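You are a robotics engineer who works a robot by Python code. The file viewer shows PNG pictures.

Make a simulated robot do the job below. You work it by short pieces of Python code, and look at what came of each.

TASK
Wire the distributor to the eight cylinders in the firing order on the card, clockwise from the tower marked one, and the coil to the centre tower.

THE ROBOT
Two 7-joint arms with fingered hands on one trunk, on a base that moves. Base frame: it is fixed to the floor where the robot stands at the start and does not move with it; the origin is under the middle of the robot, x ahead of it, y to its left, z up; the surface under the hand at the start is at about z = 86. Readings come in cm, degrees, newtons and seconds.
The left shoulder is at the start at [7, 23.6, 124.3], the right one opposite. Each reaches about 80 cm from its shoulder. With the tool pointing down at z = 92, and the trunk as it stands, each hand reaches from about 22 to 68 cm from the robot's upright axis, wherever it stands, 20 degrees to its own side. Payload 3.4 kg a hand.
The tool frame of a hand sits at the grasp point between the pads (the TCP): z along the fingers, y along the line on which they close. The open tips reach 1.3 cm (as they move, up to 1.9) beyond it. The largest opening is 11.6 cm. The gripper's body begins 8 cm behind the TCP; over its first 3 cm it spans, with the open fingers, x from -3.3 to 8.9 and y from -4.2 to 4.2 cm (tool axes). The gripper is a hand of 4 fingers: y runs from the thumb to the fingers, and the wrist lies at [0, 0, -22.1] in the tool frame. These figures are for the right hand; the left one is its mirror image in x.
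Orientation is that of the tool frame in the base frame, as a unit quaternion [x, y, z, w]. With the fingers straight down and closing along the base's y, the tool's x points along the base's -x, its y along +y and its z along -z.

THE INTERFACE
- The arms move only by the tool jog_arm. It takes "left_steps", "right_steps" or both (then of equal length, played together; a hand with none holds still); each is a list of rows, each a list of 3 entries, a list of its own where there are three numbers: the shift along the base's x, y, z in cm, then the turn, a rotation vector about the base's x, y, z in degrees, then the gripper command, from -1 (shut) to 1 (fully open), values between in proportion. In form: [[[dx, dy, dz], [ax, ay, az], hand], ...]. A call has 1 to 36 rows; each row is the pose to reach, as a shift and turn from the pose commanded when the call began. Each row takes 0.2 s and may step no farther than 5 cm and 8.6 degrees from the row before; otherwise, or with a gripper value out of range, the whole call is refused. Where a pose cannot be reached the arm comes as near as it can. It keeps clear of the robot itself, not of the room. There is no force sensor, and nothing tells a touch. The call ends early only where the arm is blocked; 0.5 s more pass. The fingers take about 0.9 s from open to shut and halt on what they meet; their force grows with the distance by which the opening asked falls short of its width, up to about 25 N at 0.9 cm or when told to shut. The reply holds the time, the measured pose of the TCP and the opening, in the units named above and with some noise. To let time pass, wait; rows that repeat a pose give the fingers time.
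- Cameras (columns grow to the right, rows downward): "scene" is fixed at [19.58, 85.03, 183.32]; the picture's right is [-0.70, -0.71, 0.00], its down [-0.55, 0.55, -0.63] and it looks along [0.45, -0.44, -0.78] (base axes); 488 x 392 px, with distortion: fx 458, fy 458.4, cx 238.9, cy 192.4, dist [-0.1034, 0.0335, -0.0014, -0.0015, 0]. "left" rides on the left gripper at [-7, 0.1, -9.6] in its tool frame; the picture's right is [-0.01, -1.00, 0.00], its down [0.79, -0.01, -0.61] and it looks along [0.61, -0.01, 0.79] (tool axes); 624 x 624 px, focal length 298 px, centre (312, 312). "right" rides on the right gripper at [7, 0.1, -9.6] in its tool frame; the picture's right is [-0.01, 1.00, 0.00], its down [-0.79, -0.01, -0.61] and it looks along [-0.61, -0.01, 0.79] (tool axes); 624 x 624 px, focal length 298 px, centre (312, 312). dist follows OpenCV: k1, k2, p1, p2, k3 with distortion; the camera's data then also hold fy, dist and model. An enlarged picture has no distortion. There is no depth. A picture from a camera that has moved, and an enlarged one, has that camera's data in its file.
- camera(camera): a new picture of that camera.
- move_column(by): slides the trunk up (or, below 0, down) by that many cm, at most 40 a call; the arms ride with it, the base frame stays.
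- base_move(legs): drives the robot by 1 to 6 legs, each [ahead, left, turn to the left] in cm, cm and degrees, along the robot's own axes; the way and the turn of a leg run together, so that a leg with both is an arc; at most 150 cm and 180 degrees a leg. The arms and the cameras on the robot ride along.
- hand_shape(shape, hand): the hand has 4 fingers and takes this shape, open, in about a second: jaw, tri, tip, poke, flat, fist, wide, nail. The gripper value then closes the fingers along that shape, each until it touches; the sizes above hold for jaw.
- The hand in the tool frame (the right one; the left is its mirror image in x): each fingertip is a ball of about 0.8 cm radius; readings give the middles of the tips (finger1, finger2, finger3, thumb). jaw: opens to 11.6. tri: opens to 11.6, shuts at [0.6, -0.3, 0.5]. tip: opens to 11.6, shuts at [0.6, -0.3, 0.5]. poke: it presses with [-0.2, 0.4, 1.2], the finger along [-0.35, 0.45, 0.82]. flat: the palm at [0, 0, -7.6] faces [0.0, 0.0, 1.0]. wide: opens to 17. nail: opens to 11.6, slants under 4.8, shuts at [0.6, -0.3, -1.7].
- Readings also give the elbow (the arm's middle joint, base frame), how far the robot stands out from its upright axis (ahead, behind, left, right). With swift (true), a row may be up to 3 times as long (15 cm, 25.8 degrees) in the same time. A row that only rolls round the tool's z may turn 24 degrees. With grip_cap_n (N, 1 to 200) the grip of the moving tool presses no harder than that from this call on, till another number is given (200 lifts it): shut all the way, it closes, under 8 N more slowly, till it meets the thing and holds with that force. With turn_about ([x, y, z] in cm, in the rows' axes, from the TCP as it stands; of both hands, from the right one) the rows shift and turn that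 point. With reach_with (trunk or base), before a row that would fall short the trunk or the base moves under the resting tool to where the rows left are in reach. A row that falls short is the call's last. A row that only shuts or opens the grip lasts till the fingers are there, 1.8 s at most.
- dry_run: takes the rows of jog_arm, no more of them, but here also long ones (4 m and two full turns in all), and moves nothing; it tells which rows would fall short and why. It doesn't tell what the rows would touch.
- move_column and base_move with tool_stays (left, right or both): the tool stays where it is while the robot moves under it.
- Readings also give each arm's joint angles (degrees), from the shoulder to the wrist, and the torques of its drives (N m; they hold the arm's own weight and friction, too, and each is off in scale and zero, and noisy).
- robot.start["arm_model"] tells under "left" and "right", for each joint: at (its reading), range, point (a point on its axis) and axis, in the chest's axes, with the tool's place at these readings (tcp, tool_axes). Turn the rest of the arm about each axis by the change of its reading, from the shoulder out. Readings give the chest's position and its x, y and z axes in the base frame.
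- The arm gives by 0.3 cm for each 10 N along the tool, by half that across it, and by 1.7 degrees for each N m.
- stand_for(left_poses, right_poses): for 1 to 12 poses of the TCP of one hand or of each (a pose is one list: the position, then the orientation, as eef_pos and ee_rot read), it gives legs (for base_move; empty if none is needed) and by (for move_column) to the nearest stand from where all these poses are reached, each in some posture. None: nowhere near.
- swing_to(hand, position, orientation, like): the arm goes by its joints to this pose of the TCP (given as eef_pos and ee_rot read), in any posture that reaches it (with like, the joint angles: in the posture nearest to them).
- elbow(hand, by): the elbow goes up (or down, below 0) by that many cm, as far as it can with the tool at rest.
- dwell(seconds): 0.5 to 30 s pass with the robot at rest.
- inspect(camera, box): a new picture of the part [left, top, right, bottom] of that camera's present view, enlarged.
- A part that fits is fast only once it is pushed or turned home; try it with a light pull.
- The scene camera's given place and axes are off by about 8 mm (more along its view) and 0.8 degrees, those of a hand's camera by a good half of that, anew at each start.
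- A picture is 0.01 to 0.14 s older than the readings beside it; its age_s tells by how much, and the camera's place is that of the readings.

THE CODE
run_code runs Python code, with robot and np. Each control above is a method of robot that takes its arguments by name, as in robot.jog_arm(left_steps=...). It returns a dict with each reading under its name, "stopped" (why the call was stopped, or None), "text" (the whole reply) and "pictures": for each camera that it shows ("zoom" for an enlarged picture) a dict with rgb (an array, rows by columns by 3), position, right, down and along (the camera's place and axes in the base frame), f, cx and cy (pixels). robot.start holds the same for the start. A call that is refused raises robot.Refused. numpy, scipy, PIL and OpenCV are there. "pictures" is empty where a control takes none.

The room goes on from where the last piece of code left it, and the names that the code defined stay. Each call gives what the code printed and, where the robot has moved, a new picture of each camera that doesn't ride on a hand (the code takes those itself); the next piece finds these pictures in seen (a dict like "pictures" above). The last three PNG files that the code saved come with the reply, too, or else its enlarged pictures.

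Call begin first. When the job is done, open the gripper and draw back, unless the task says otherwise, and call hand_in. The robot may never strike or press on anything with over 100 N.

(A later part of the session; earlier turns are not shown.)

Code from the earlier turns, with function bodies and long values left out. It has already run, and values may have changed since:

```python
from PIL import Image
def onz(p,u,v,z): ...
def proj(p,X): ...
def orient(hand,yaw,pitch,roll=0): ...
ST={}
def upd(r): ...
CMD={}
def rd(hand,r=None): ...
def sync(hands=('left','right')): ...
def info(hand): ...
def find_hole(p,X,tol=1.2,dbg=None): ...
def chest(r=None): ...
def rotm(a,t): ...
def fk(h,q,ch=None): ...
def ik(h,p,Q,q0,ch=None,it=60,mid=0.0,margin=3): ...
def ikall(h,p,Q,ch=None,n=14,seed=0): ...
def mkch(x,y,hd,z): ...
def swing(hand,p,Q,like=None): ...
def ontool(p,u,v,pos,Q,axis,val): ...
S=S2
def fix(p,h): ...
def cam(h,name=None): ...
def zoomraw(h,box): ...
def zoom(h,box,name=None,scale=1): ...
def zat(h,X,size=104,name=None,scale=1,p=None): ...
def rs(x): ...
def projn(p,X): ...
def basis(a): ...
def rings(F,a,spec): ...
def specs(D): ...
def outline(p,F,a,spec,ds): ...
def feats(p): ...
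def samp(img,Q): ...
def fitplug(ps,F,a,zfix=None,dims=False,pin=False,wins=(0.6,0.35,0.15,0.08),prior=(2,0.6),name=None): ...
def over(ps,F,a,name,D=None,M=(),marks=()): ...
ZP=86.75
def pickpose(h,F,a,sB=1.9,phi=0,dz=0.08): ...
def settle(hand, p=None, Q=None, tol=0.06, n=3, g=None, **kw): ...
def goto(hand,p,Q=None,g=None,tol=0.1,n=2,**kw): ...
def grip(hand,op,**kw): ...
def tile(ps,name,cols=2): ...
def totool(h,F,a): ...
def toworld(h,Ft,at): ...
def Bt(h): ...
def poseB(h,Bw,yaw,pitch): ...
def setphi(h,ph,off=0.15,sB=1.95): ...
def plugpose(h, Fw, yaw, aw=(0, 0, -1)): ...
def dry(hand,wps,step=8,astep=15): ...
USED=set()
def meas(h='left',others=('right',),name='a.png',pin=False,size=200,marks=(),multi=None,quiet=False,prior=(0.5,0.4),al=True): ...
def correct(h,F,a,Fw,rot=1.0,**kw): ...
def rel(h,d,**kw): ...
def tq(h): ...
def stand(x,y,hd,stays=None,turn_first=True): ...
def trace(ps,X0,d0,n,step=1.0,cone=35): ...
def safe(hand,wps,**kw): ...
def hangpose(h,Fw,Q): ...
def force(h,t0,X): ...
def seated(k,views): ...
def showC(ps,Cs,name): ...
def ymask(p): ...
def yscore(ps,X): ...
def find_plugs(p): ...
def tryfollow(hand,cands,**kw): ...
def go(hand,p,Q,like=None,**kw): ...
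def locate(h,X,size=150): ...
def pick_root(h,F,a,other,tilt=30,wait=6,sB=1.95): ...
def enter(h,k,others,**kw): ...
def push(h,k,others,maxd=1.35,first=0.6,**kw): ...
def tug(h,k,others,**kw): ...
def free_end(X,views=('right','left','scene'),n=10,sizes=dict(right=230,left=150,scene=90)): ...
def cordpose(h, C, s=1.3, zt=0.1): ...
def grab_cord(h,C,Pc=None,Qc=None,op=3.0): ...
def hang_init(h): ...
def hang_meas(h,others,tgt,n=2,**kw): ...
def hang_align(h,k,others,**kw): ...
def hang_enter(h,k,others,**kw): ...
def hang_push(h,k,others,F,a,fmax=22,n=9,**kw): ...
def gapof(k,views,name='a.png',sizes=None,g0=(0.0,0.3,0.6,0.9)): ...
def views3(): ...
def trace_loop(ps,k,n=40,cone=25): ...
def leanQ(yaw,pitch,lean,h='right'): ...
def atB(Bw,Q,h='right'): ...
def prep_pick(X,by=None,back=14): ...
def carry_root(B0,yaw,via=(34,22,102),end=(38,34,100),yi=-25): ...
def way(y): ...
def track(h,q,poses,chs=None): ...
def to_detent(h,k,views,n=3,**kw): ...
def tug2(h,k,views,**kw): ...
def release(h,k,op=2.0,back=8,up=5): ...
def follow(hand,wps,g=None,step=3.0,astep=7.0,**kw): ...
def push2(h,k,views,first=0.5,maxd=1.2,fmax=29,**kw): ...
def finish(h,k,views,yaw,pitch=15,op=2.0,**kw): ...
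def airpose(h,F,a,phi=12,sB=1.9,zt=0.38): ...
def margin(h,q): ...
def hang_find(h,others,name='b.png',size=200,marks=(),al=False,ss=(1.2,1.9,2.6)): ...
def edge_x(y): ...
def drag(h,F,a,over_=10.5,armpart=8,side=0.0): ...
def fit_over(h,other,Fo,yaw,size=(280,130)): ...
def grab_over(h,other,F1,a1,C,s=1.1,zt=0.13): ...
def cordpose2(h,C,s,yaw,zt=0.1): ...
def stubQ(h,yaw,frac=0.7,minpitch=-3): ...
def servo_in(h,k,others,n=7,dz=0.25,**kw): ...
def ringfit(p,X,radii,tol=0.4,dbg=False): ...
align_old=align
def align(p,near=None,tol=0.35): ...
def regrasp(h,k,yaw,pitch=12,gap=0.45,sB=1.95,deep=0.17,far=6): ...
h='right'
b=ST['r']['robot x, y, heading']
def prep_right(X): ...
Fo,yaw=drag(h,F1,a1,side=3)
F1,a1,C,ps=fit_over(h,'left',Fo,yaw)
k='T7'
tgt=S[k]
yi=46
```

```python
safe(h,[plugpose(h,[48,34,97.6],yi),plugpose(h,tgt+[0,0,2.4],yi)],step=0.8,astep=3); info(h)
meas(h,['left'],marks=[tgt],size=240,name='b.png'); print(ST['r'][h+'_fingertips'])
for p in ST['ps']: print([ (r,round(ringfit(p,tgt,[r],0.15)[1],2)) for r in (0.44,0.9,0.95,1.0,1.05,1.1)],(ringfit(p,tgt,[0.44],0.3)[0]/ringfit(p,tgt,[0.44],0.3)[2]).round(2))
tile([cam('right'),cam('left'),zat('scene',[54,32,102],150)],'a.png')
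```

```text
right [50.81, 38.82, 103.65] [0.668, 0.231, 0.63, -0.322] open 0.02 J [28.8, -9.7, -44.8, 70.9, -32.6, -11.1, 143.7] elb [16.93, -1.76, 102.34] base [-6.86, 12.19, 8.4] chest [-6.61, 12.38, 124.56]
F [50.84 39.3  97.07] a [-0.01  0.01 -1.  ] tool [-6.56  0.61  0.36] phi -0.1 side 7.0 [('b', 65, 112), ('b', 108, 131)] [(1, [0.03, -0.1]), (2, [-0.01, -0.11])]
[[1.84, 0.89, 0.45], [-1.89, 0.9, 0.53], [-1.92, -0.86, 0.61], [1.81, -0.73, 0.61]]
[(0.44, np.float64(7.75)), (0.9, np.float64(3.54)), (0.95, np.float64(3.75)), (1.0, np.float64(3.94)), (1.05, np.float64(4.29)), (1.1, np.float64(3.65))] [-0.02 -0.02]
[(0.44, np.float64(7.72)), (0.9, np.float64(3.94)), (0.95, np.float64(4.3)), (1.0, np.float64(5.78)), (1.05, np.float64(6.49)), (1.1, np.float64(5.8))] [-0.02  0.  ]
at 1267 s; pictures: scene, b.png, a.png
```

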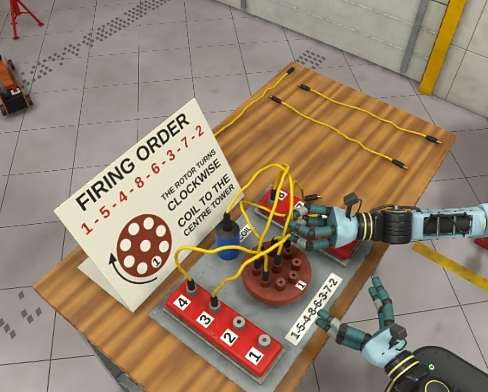

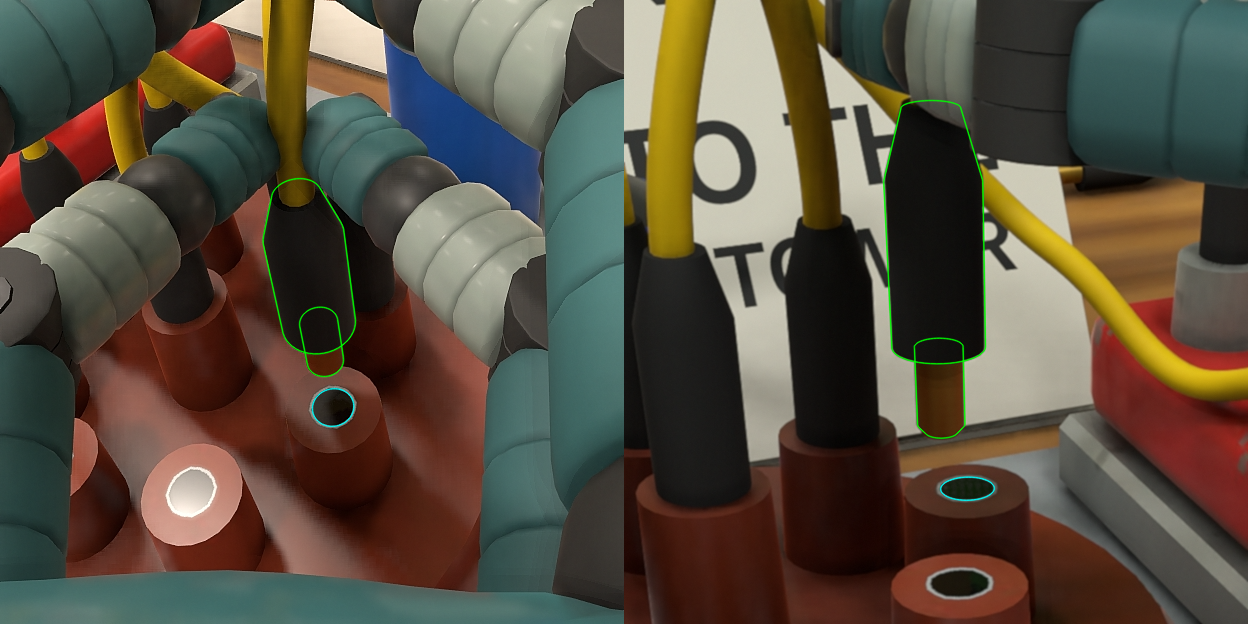

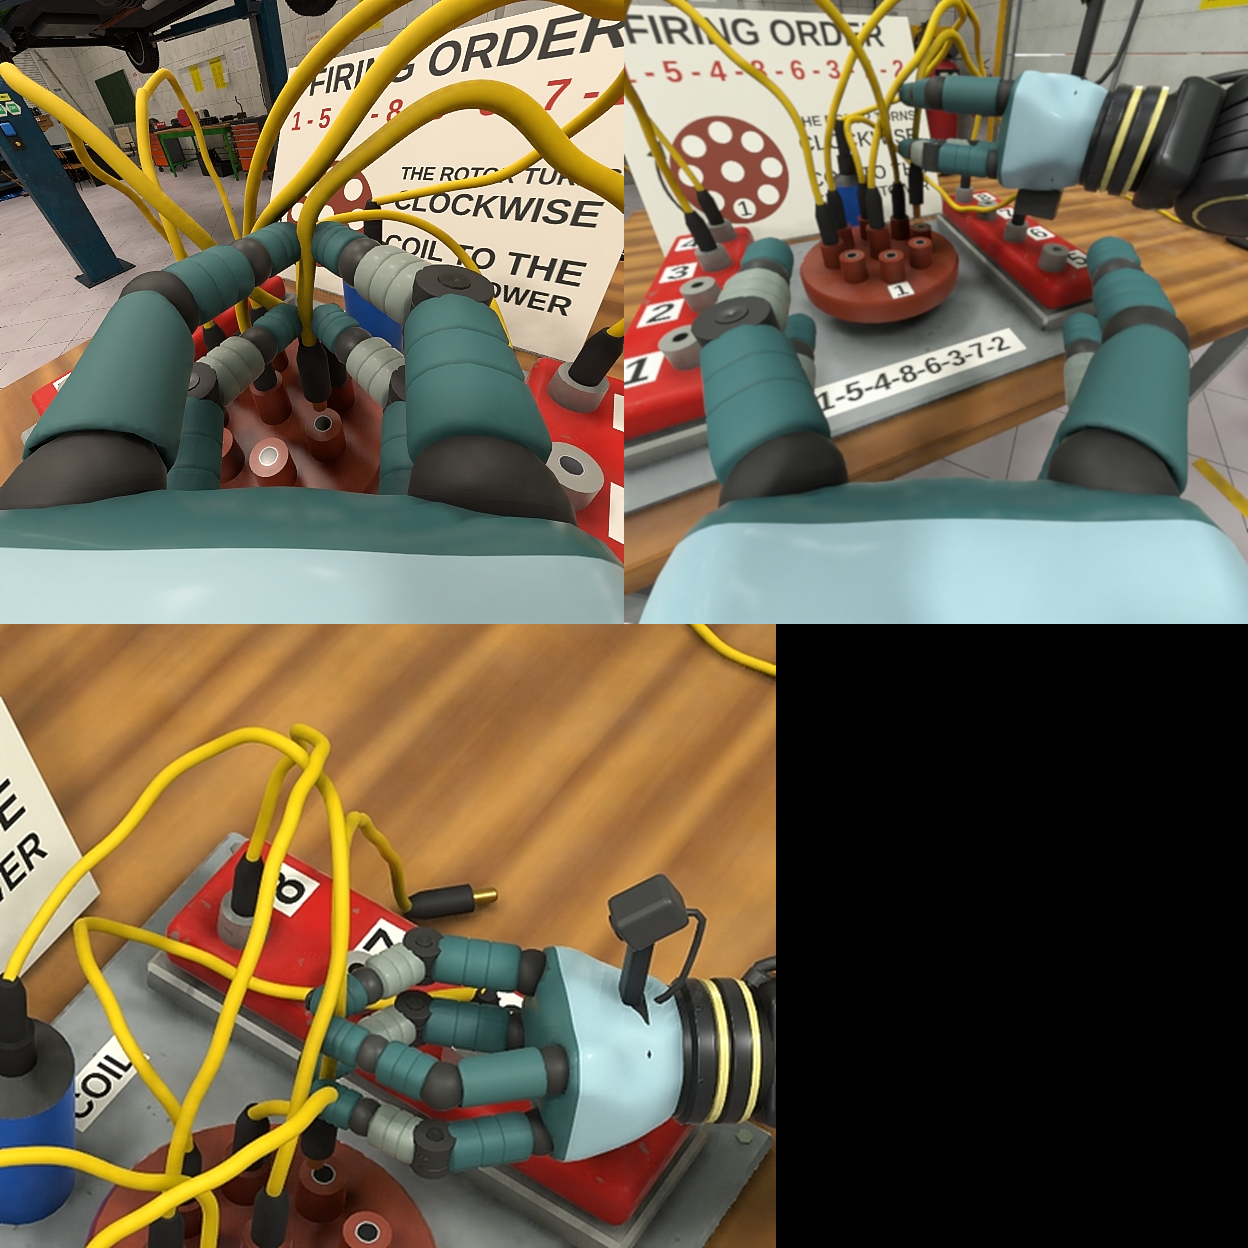

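```python
def align(p,near=None,tol=0.35):
    k=ST.get('k')
    if k is None or k=='coil': return align_old(p,near,tol)
    X=S[k]; c=proj(p,X); Hh,W=p['rgb'].shape[:2]; ro=1.18 if k[0]=='c' else 1.05
    if not(30<c[0]<W-30 and 30<c[1]<Hh-30): p['shift']=None; return p
    d,s,sc=ringfit(p,X,[0.44,ro] if not ST.get('outer') else [ro],tol=0.33); d=d/sc
    p['position']=p['position']-d[0]*p['right']-d[1]*p['down']; p['shift']=(round(float(s),1),d.round(2).tolist()); return p
enter(h,k,['left'],size=240); print([p.get('shift') for p in ST['ps']])
g=to_detent(h,k,['left']); ST['g0']=g
if g<0.75:
    print(tryfollow('left',[[(np.array([x,42,94.5]),orient('left',-14,2))] for x in (32,33.5)],step=2))
    rel(h,[0,0,0.25]); grip(h,2.2)
    regrasp(h,k,46,pitch=12,far=0,gap=g); ST['outer']=True
    ok=push2(h,k,['left'],fmax=32,maxd=1.4); i1=np.array(Image.open('a.png'))
    print(ok,tug2(h,k,['left'])); tile([i1,np.array(Image.open('a.png')),cam(h),zat('scene',[54,32,102],150)],'a.png')
```

```text
tip err [ 0.01 -0.13  0.43] a [-0.   -0.01 -1.  ]
tip err [0.   0.05 0.41] a [ 0.01 -0.   -1.  ]
face err [-0.01 -0.02  1.01] a [ 0.  0. -1.] force [ 0.09  0.11 -4.63] defl [ 0.03 -0.02 -0.15]
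[(8.4, [0.03, -0.01]), (10.1, [-0.03, -0.11])]
gap 0.72 [('b', 87, 128)] [ 0.15  0.02 -5.25]
gap 0.54 [('b', 85, 128)] [-0.08 -0.67 -9.35]
True
lateral 0.08 [('b', 83, 108)]
right [50.63, 39.02, 99.16] [0.716, 0.305, 0.578, -0.246] open 2.17 J [39.8, -3.4, -60.6, 68.9, -18.1, -23.8, 141.9] elb [21.13, -3.36, 104.71] base [-6.86, 12.19, 8.4] chest [-6.77, 12.32, 124.61]
[[1.88, 0.92, 0.73], [-1.9, 1.5, 0.54], [-1.94, -1.38, 0.59], [1.83, -0.31, 0.62]] [ 0.16 -0.38  1.28]
gap 0.55 [('b', 79, 139)] force [ -2.68   1.81 -10.75] defl [ 0.03 -0.16 -0.41] down 0.10
gap 0.52 [('b', 77, 138)] force [ -2.79   2.63 -14.64] defl [ 0.05 -0.15 -0.66] down 0.15
gap 0.50 [('b', 75, 138)] force [ -4.52   3.9  -23.25] defl [ 0.06 -0.13 -0.93] down 0.18
gap 0.46 [('b', 73, 138)] force [ -5.69   4.71 -28.24] defl [ 0.08 -0.04 -1.2 ] down 0.21
gap -0.00 [('b', 68, 137)] force [ -5.54   5.17 -26.47] defl [ 0.02 -0.26 -0.88] down 0.83
tug: gap -0.00 force [-0.29 -1.71  1.9 ]
True True
at 1288 s; pictures: scene, a.png
```

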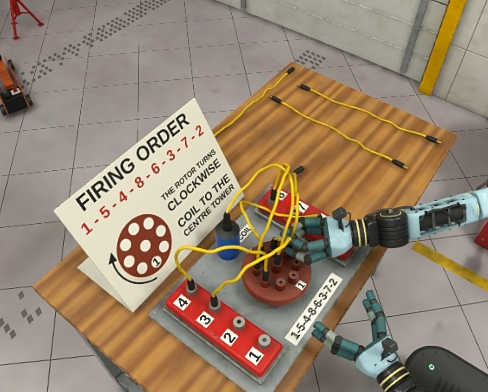

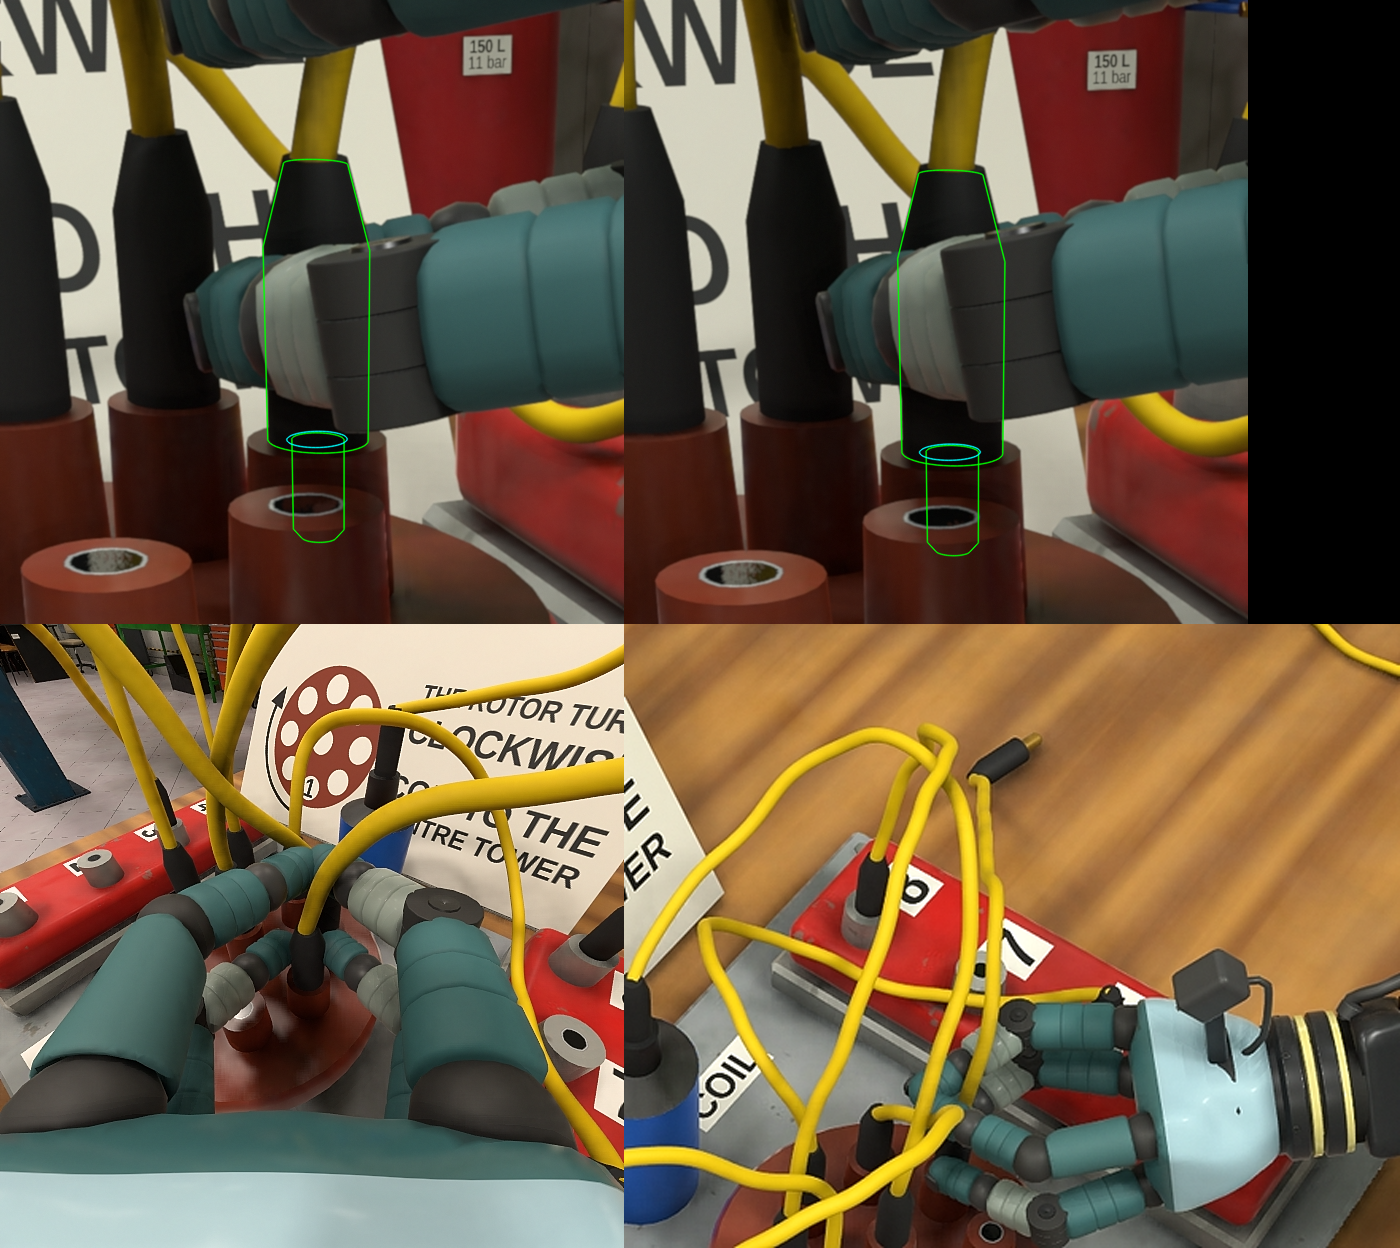

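```python
grip(h,2.8); USED.add(k); p,Q=CMD[h]; d=Q.apply([0,0,-1])
safe(h,[(p+3.5*d+[0,0,0.3],Q)],step=0.6); v1=[cam('right')]
safe(h,[(p+7*d+[-1.5,0,2],Q),(p+12*d+[-2,0,4],Q)],step=1); upd(robot.dwell(seconds=1))
print('T7',gapof(k,['left'],name='t.png'))
tile(v1+[np.array(Image.open('t.png')),cam('right'),zat('scene',[58,28,98],170)],'a.png')
```

```text
T7 (np.float64(0.010282008978634849), [('b', 131, 137)])
at 1295 s; pictures: scene, t.png, a.png
```

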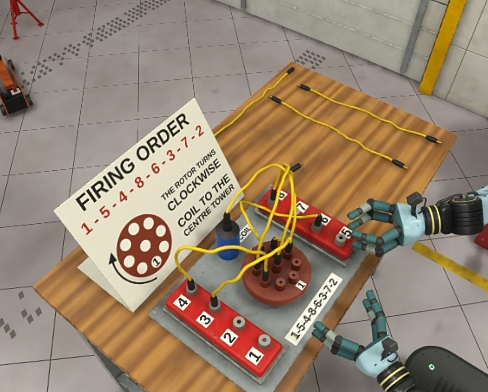

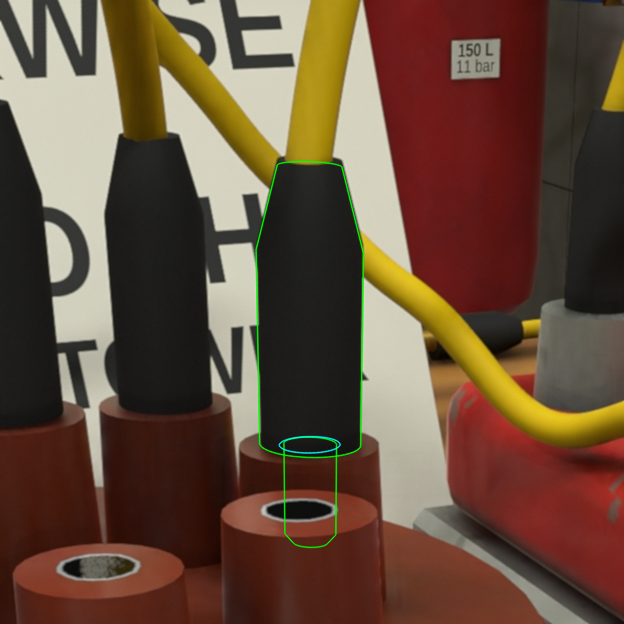

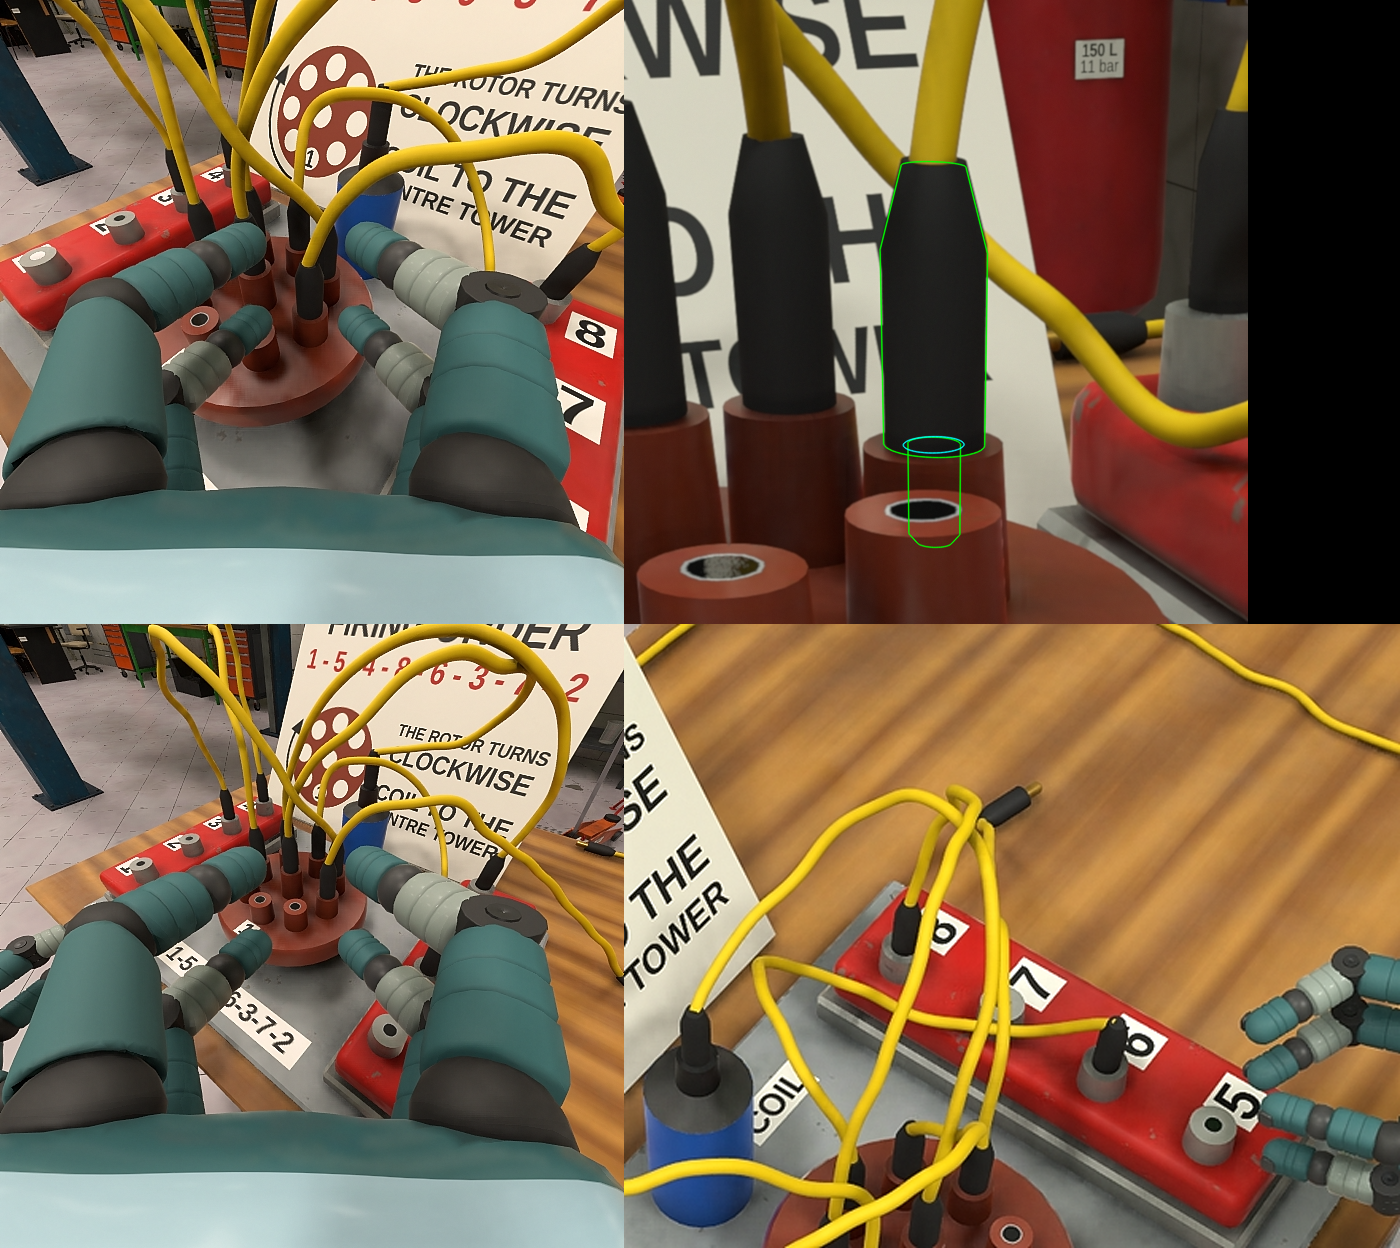

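```python
ST['outer']=False; ST['k']=None
safe('left',[(np.array([30,46,104.]),orient('left',-25,10)),(np.array([25,52,105.]),orient('left',-42,12))],step=2)
safe('right',[(np.array([44,18,106.]),orient('right',65,15)),(np.array([48,8,103.]),orient('right',88,25))],step=2)
stand(9,3,12,turn_first=False); info('left'); info('right')
X=onz(zat('scene',[58,28,98],170),(1010-624)/1.592,(805-624)/1.592,ZP); print(X)
tile([cam('right'),cam('left')],'a.png')
```

```text
base [8.63, 2.97, 11.7] L [38.41, 44.52, 104.85] R [63.98, 2.05, 102.85]
left [38.41, 44.52, 104.85] [0.254, 0.733, -0.209, 0.595] open 11.59 J [-44.7, 38.3, 45.0, 115.6, 129.2, -65.3, 10.4] elb [-5.17, 43.21, 108.81] base [8.63, 2.97, 11.7] chest [9.18, 3.06, 124.63]
right [63.98, 2.05, 102.85] [0.588, 0.605, 0.373, -0.386] open 2.78 J [110.6, 45.1, -143.6, 88.3, 20.0, 44.1, 152.3] elb [43.84, -32.44, 129.79] base [8.63, 2.97, 11.7] chest [9.18, 3.06, 124.63]
[70.15 12.67 86.75]
at 1303 s; pictures: scene, a.png
```

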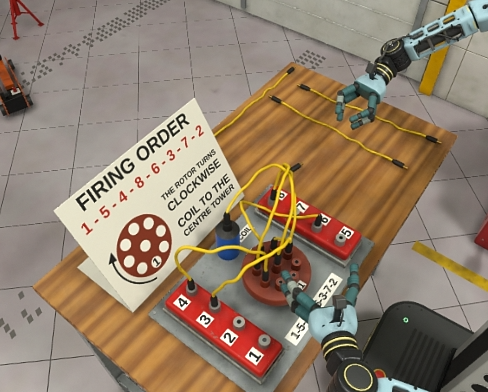

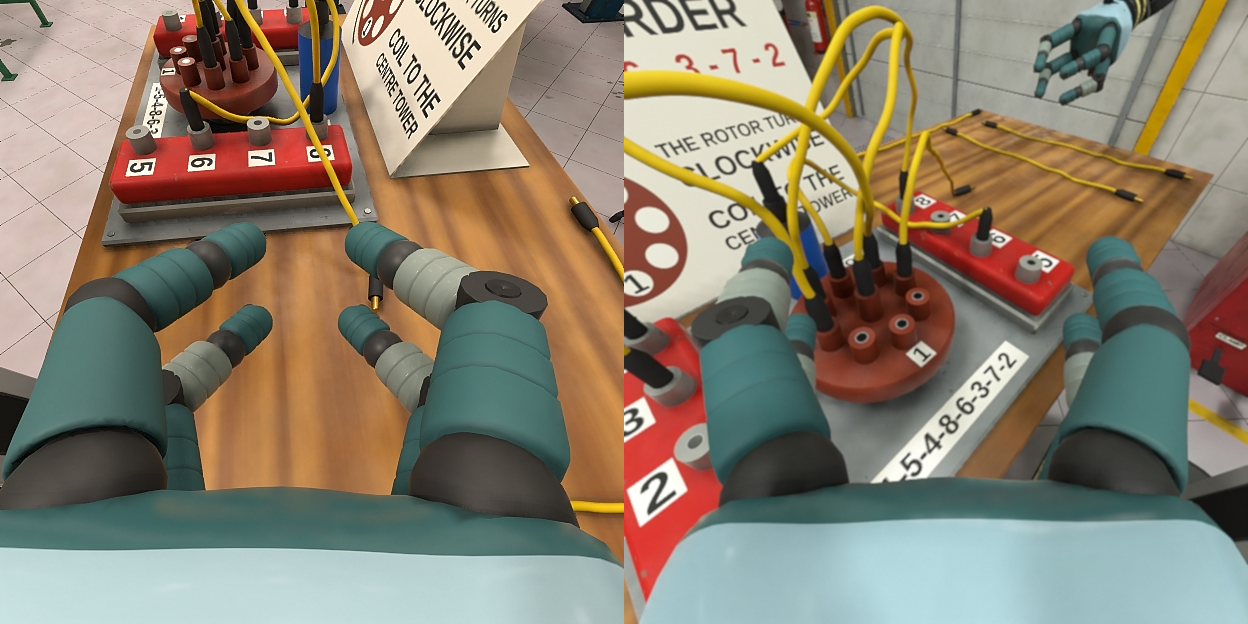

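```python
safe('right',[(np.array([69,3,99.]),orient('right',98,33))],step=2)
F2,a2,ps=free_end(X,views=('right','left','scene'),sizes=dict(right=230,left=104,scene=90))
J=F2-3.5*a2; C=trace(ps,J,[-0.35,0.6,0.7],10); print(C.round(2)); showC(ps,[C],'a.png')
k='c7'; tgt=S[k]
Pc,Qc=cordpose2(h,C,1.6,105); print(Pc); Qi=orient(h,96,8)
print(dry(h,[(Pc-Qc.apply([0,0,6]),Qc),(Pc,Qc),(Pc+[-3,0,14],orient(h,98,15)),(tgt+[0,-6,12],Qi),(tgt+[0,0,7],Qi),(tgt+[0,0,4],orient(h,96,12))]))
for mg,q,el in ikall(h,Pc,Qc,n=20): print(round(mg),q.round(0),el.round(0))
```

```text
(array([70.21, 11.51, 86.75]), array([-0.09, -1.  ,  0.  ]), 0.8717948717948718)
(array([70.04, 11.55, 86.75]), array([-0.11, -0.99,  0.  ]), 0.8)
plug [70.19 11.5  86.74] [-0.09 -1.   -0.  ] [('b', 66, 112), ('b', 102, 117), ('b', 90, 115)]
[[70.5  14.99 86.74]
 [69.96 15.47 87.43]
 [69.55 16.01 88.16]
 [69.07 16.55 88.86]
 [68.6  17.08 89.56]
 [68.13 17.62 90.27]
 [67.64 18.1  90.99]
 [67.15 18.66 91.66]
 [66.6  19.26 92.24]
 [66.14 19.87 92.89]
 [65.63 20.49 93.48]]
cord dir [-0.47  0.53  0.71] approach [ 0.05  0.81 -0.58]
[68.82 16.72 89.27]
every row is in reach
32 [ 48.   9. -43.  47.  87. -56. -12.] [ 42. -17. 108.]
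24 [  75.   15. -112.   47.  -14.   36.  148.] [ 47. -18. 117.]
4 [  85.    7. -143.   47. -150.  -38.  -51.] [ 47. -15. 120.]
4 [ 49.  11. -49.  47. -87.  54. 168.] [ 43. -17. 108.]
at 1305 s; pictures: scene, a.png
```

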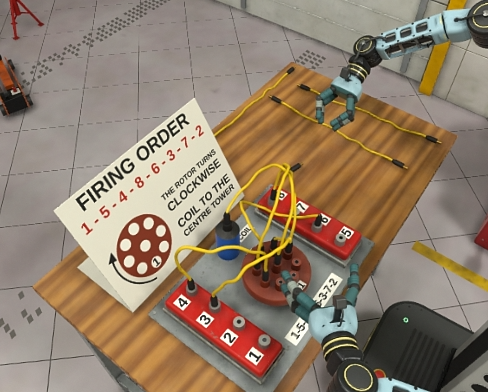

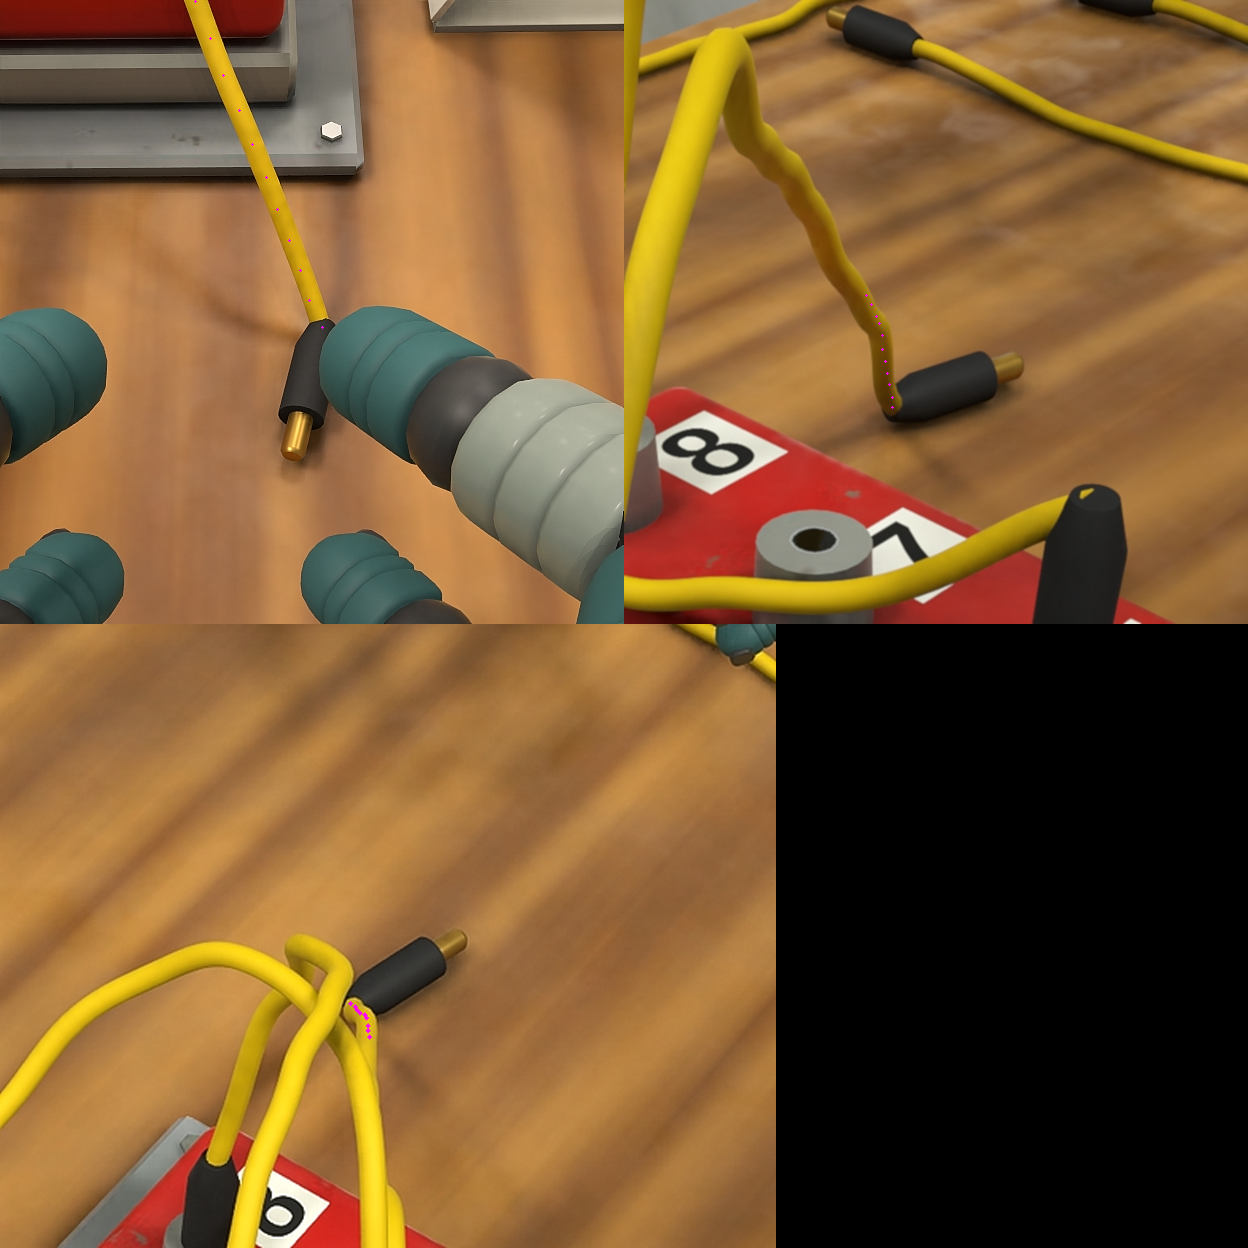

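```python
Pc,Qc=cordpose2(h,C,1.6,120); print([(Pc+Qc.apply([-1.9,s*2.1,0.5])).round(1) for s in (1,-1)])
d=dry(h,[(Pc-Qc.apply([0,0,6]),Qc),(Pc,Qc),(Pc+[-3,0,14],orient(h,98,15)),(tgt+[0,-6,12],Qi),(tgt+[0,0,7],Qi),(tgt+[0,0,4],orient(h,96,12))]); print(d)
def grab2(h,C,Pc,Qc,op=2.6,other=None):
    grip(h,op); safe(h,[(Pc-Qc.apply([0,0,7]),Qc),(Pc-Qc.apply([0,0,3]),Qc)],step=1.5,astep=5); CMD[h]=(rd(h)[0],Qc)
    z0=zat(h,C[3],240)
    safe(h,[(Pc-Qc.apply([0,0,0.4]),Qc)],step=0.8); CMD[h]=(rd(h)[0],Qc); goto(h,Pc,Qc,tol=0.08,step=0.3); print('err in tool',Qc.inv().apply(rd(h)[0]-Pc))
    z1=zat(h,C[3],260); showC([z0,z1],[C[:8]],'b.png')
    grip(h,0,grip_cap_n=200); print(ST['r'][h+'_fingertips'])
if 'every' in d:
    grab2(h,C,Pc,Qc)
    safe(h,[(Pc+[-1,-0.5,6],orient(h,112,32)),(np.array([61,17,103.]),orient(h,98,10))],step=1.2,astep=4); upd(robot.dwell(seconds=2)); print(ST['r'][h+'_fingertips'])
    hang_init(h); hang_find(h,['left'],name='a.png',size=240); info(h)
```

```text
cord dir [-0.47  0.53  0.71] approach [-0.24  0.69 -0.68]
[array([71.4, 17.1, 88. ]), array([67.8, 15. , 87.2])]
right hand would fall short: row 2, 3, 4 (row 2: the arm is stretched; short by 2.2 cm and 5.0 degrees; another posture of the arm reaches the last pose; with reach_with the robot looks for a place from which the rows are in reach)
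at 1305 s; pictures: scene
```

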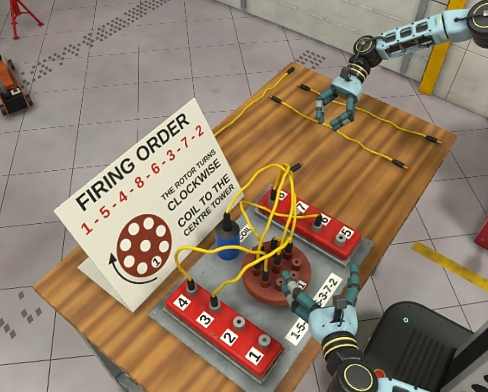

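```python
stand(11,4,21,stays='both'); info('left'); info(h)
d=dry(h,[(Pc-Qc.apply([0,0,6]),Qc),(Pc,Qc),(Pc+[-3,0,14],orient(h,98,15)),(tgt+[0,-6,12],Qi),(tgt+[0,0,7],Qi),(tgt+[0,0,4],orient(h,96,12))]); print(d)
if 'every' in d:
    grab2(h,C,Pc,Qc)
    safe(h,[(Pc+[-1,-0.5,6],orient(h,112,32)),(np.array([61,17,103.]),orient(h,98,10))],step=1.2,astep=4); upd(robot.dwell(seconds=2)); print(ST['r'][h+'_fingertips'])
    hang_init(h); hang_find(h,['left'],name='a.png',size=240); info(h)
```

```text
base [11.47, 4.27, 21.1] L [38.22, 44.64, 104.88] R [68.97, 2.96, 99.0]
left [38.22, 44.64, 104.88] [0.253, 0.732, -0.209, 0.597] open 11.59 J [-36.8, 46.2, 32.4, 116.6, 128.6, -61.6, 11.4] elb [-6.11, 44.8, 109.14] base [11.47, 4.27, 21.1] chest [11.59, 3.97, 124.72]
right [68.97, 2.96, 99.0] [0.576, 0.664, 0.314, -0.359] open 2.78 J [109.2, 54.0, -144.2, 83.3, 4.1, 48.2, 159.0] elb [49.84, -29.12, 128.32] base [11.47, 4.27, 21.1] chest [11.59, 3.97, 124.72]
every row is in reach
err in tool [ 0.01 -0.01  0.05]
[[1.85, 1.17, 0.57], [-1.88, 1.01, 0.63], [-1.95, -0.89, 0.73], [1.79, -0.68, 0.63]]
[[1.88, 1.13, 0.43], [-1.88, 1.01, 0.63], [-1.96, -0.83, 0.61], [1.79, -0.68, 0.63]]
hang [61.36 17.19 96.15] [-0.02  0.09 -1.  ] [('b', 39, 96), ('b', 128, 136)] joint in tool [-3.46  0.28  0.47]
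right [61.15, 16.97, 103.12] [0.502, 0.579, 0.42, -0.486] open 0.0 J [83.3, 53.5, -112.5, 95.9, 15.8, 34.7, 146.0] elb [50.57, -27.98, 121.26] base [11.47, 4.27, 21.1] chest [11.57, 3.9, 124.36]
at 1323 s; pictures: scene, b.png, a.png
```

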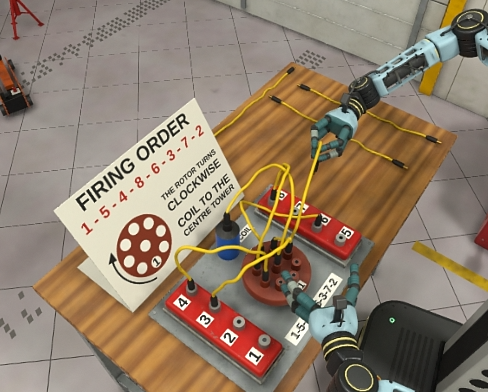

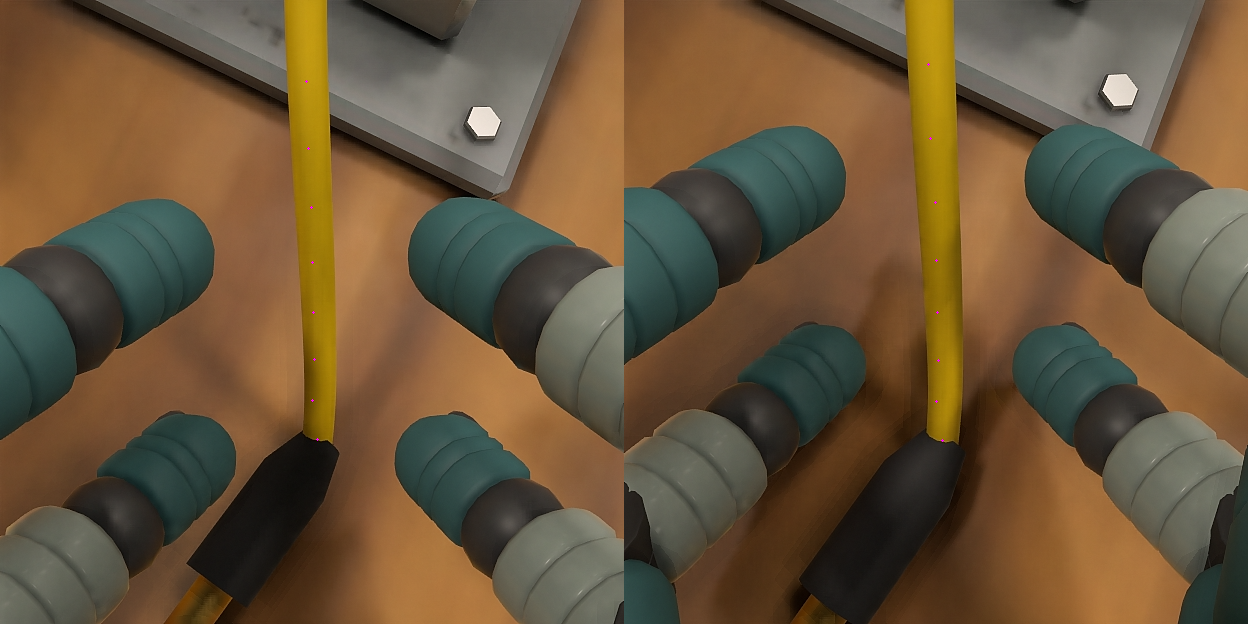

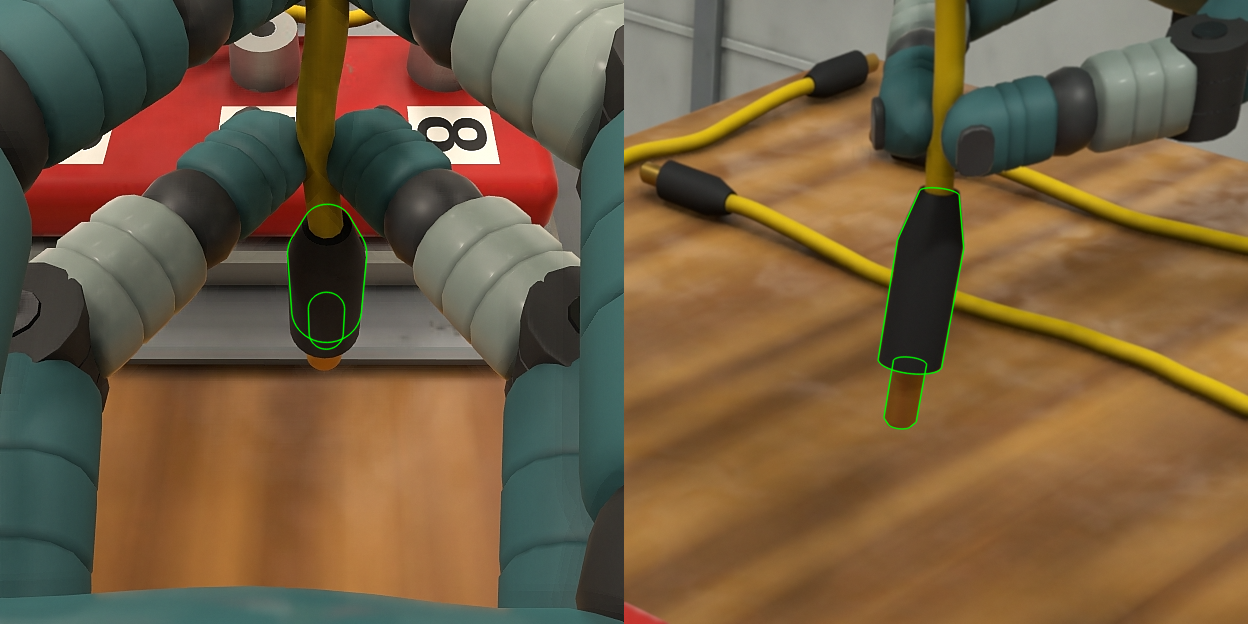

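```python
ST['k']=k; ST['outer']=False
print(tryfollow('left',[[(np.array([37,39,100.]),orient('left',-32,4))],[(np.array([38,40,101.]),orient('left',-36,6))]],step=2))
Qi=orient(h,96,6)
safe(h,[hangpose(h,tgt+[0.5,-4,4],Qi),hangpose(h,tgt+[0,0,2.8],Qi)],step=0.8,astep=3); upd(robot.dwell(seconds=2.5))
hang_find(h,['left'],name='b.png',size=240,marks=[tgt],al=True); info(h)
tile([cam(h),cam('left'),zat('scene',[57,32,104],170)],'a.png')
```

```text
True
hang [57.45 28.89 96.51] [-0.   -0.01 -1.  ] [('b', 68, 106), ('b', 125, 132)] joint in tool [-3.38  0.13  0.38]
right [57.34, 28.9, 103.42] [0.499, 0.552, 0.446, -0.498] open 0.0 J [72.2, 36.9, -99.9, 92.8, 24.1, 19.9, 136.8] elb [51.92, -20.68, 116.72] base [11.47, 4.27, 21.1] chest [11.47, 4.07, 124.43]
at 1335 s; pictures: scene, b.png, a.png
```

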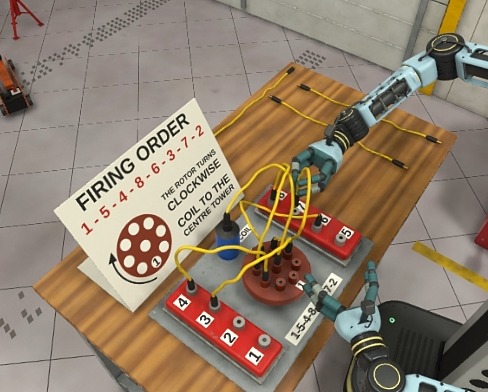

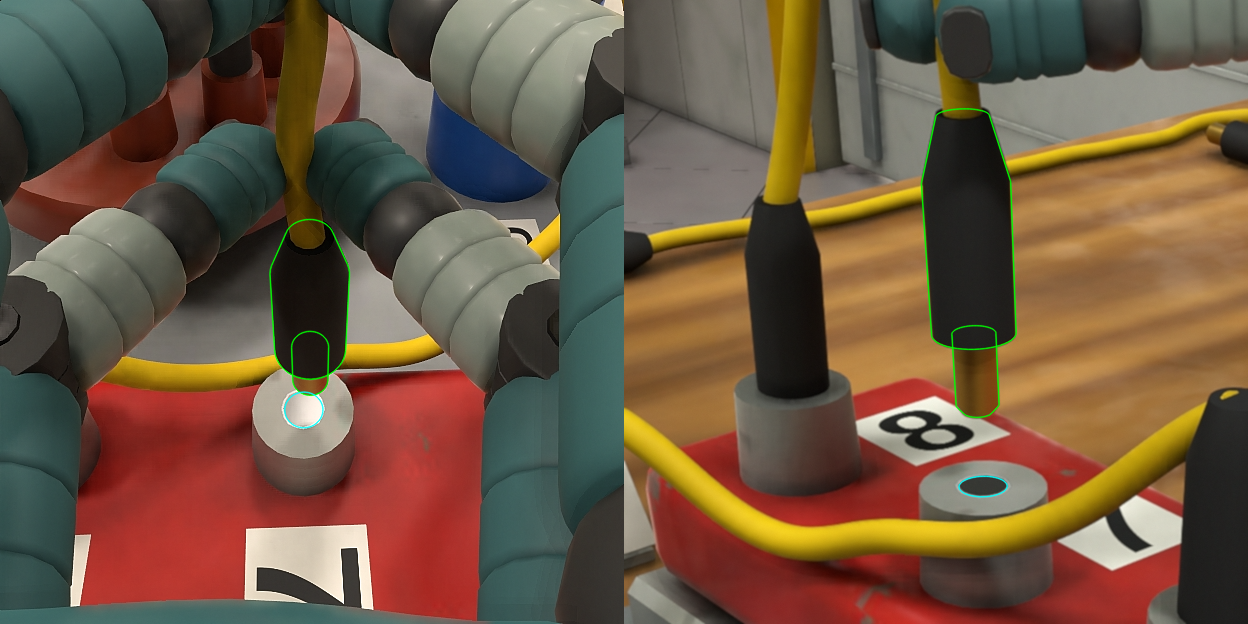

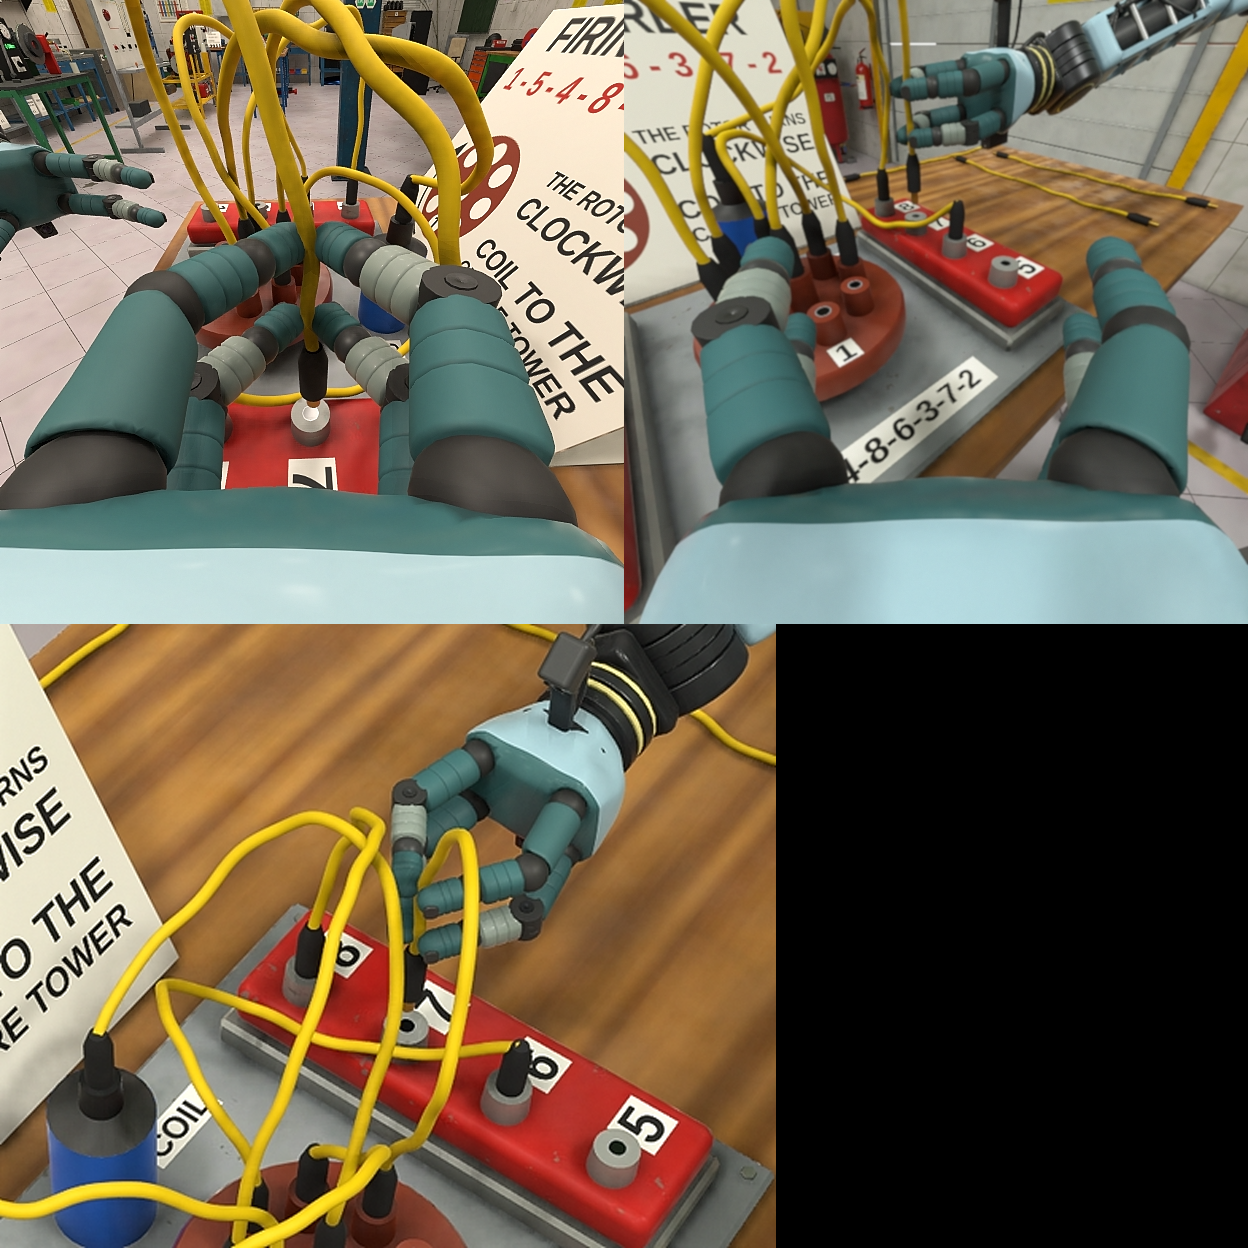

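```python
F,a=hang_enter(h,k,['left'],size=240)
g=servo_in(h,k,['left'],size=240,n=6); ST['g0']=g
if g<0.7:
    print(tryfollow('left',[[(np.array([35,38,96.5]),orient('left',-30,2))],[(np.array([36,38,98.]),orient('left',-32,3))]],step=2))
    rel(h,[0,0,0.25]); grip(h,2.5)
    regrasp(h,k,96,pitch=12,far=0,gap=g); ST['outer']=True
    ok=push2(h,k,['left'],fmax=34,maxd=1.5); i1=np.array(Image.open('a.png'))
    print(ok,tug2(h,k,['left'])); tile([i1,np.array(Image.open('a.png')),cam(h),zat('scene',[57,30,102],170)],'a.png')
```

```text
joint err [ 0.17 -0.01  2.75] tip err [ 0.17 -0.05  1.35] a [-0.   -0.01 -1.  ]
joint err [-0.09 -0.02  1.94] tip err [-0.1  -0.03  0.54] a [-0. -0. -1.]
face err [ 0.03 -0.04  0.99] a [-0.03  0.03 -1.  ] force [ 0.04 -0.25 -3.78] defl [-0.24  0.05 -0.14]
gap 0.99 mouth err [-0.   -0.01] a [-0.03  0.03] f [ 0.  -0.2 -3.8]
gap 0.93 mouth err [-0.    0.02] a [-0.02  0.  ] f [ 0.7  1.2 -4.9]
gap 0.64 mouth err [-0.01  0.  ] a [0.01 0.01] f [-0.7 -0.1 -5.5]
gap 0.61 mouth err [-0.01  0.  ] a [0.01 0.  ] f [-1.  -1.9 -6.9]
True
lateral -0.05 [('b', 55, 107)]
right [57.24, 29.08, 98.25] [0.519, 0.577, 0.421, -0.469] open 2.65 J [71.8, 33.0, -104.4, 87.3, 22.5, 19.3, 137.1] elb [52.33, -19.38, 116.33] base [11.47, 4.27, 21.1] chest [11.68, 4.05, 124.47]
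[[1.9, 0.77, 0.53], [-1.81, 1.33, 0.37], [-1.88, -1.25, 0.48], [1.79, -0.34, 0.5]] [0.84 0.44 1.3 ]
gap 0.49 [('b', 68, 134)] force [ -1.75  -2.38 -12.11] defl [ 0.04 -0.1  -0.42] down 0.05
gap 0.53 [('b', 70, 134)] force [ -4.19  -4.44 -17.81] defl [-0.06  0.   -0.79] down -0.02
gap 0.48 [('b', 60, 134)] force [ -6.27  -4.88 -23.99] defl [ 0.08 -0.12 -1.03] down 0.04
gap -0.13 [('b', 47, 133)] force [ -4.71  -3.84 -20.01] defl [ 0.01 -0.14 -0.86] down 0.51
tug: gap -0.18 force [ 2.85 -1.66  6.21]
True True
at 1354 s; pictures: scene, a.png
```

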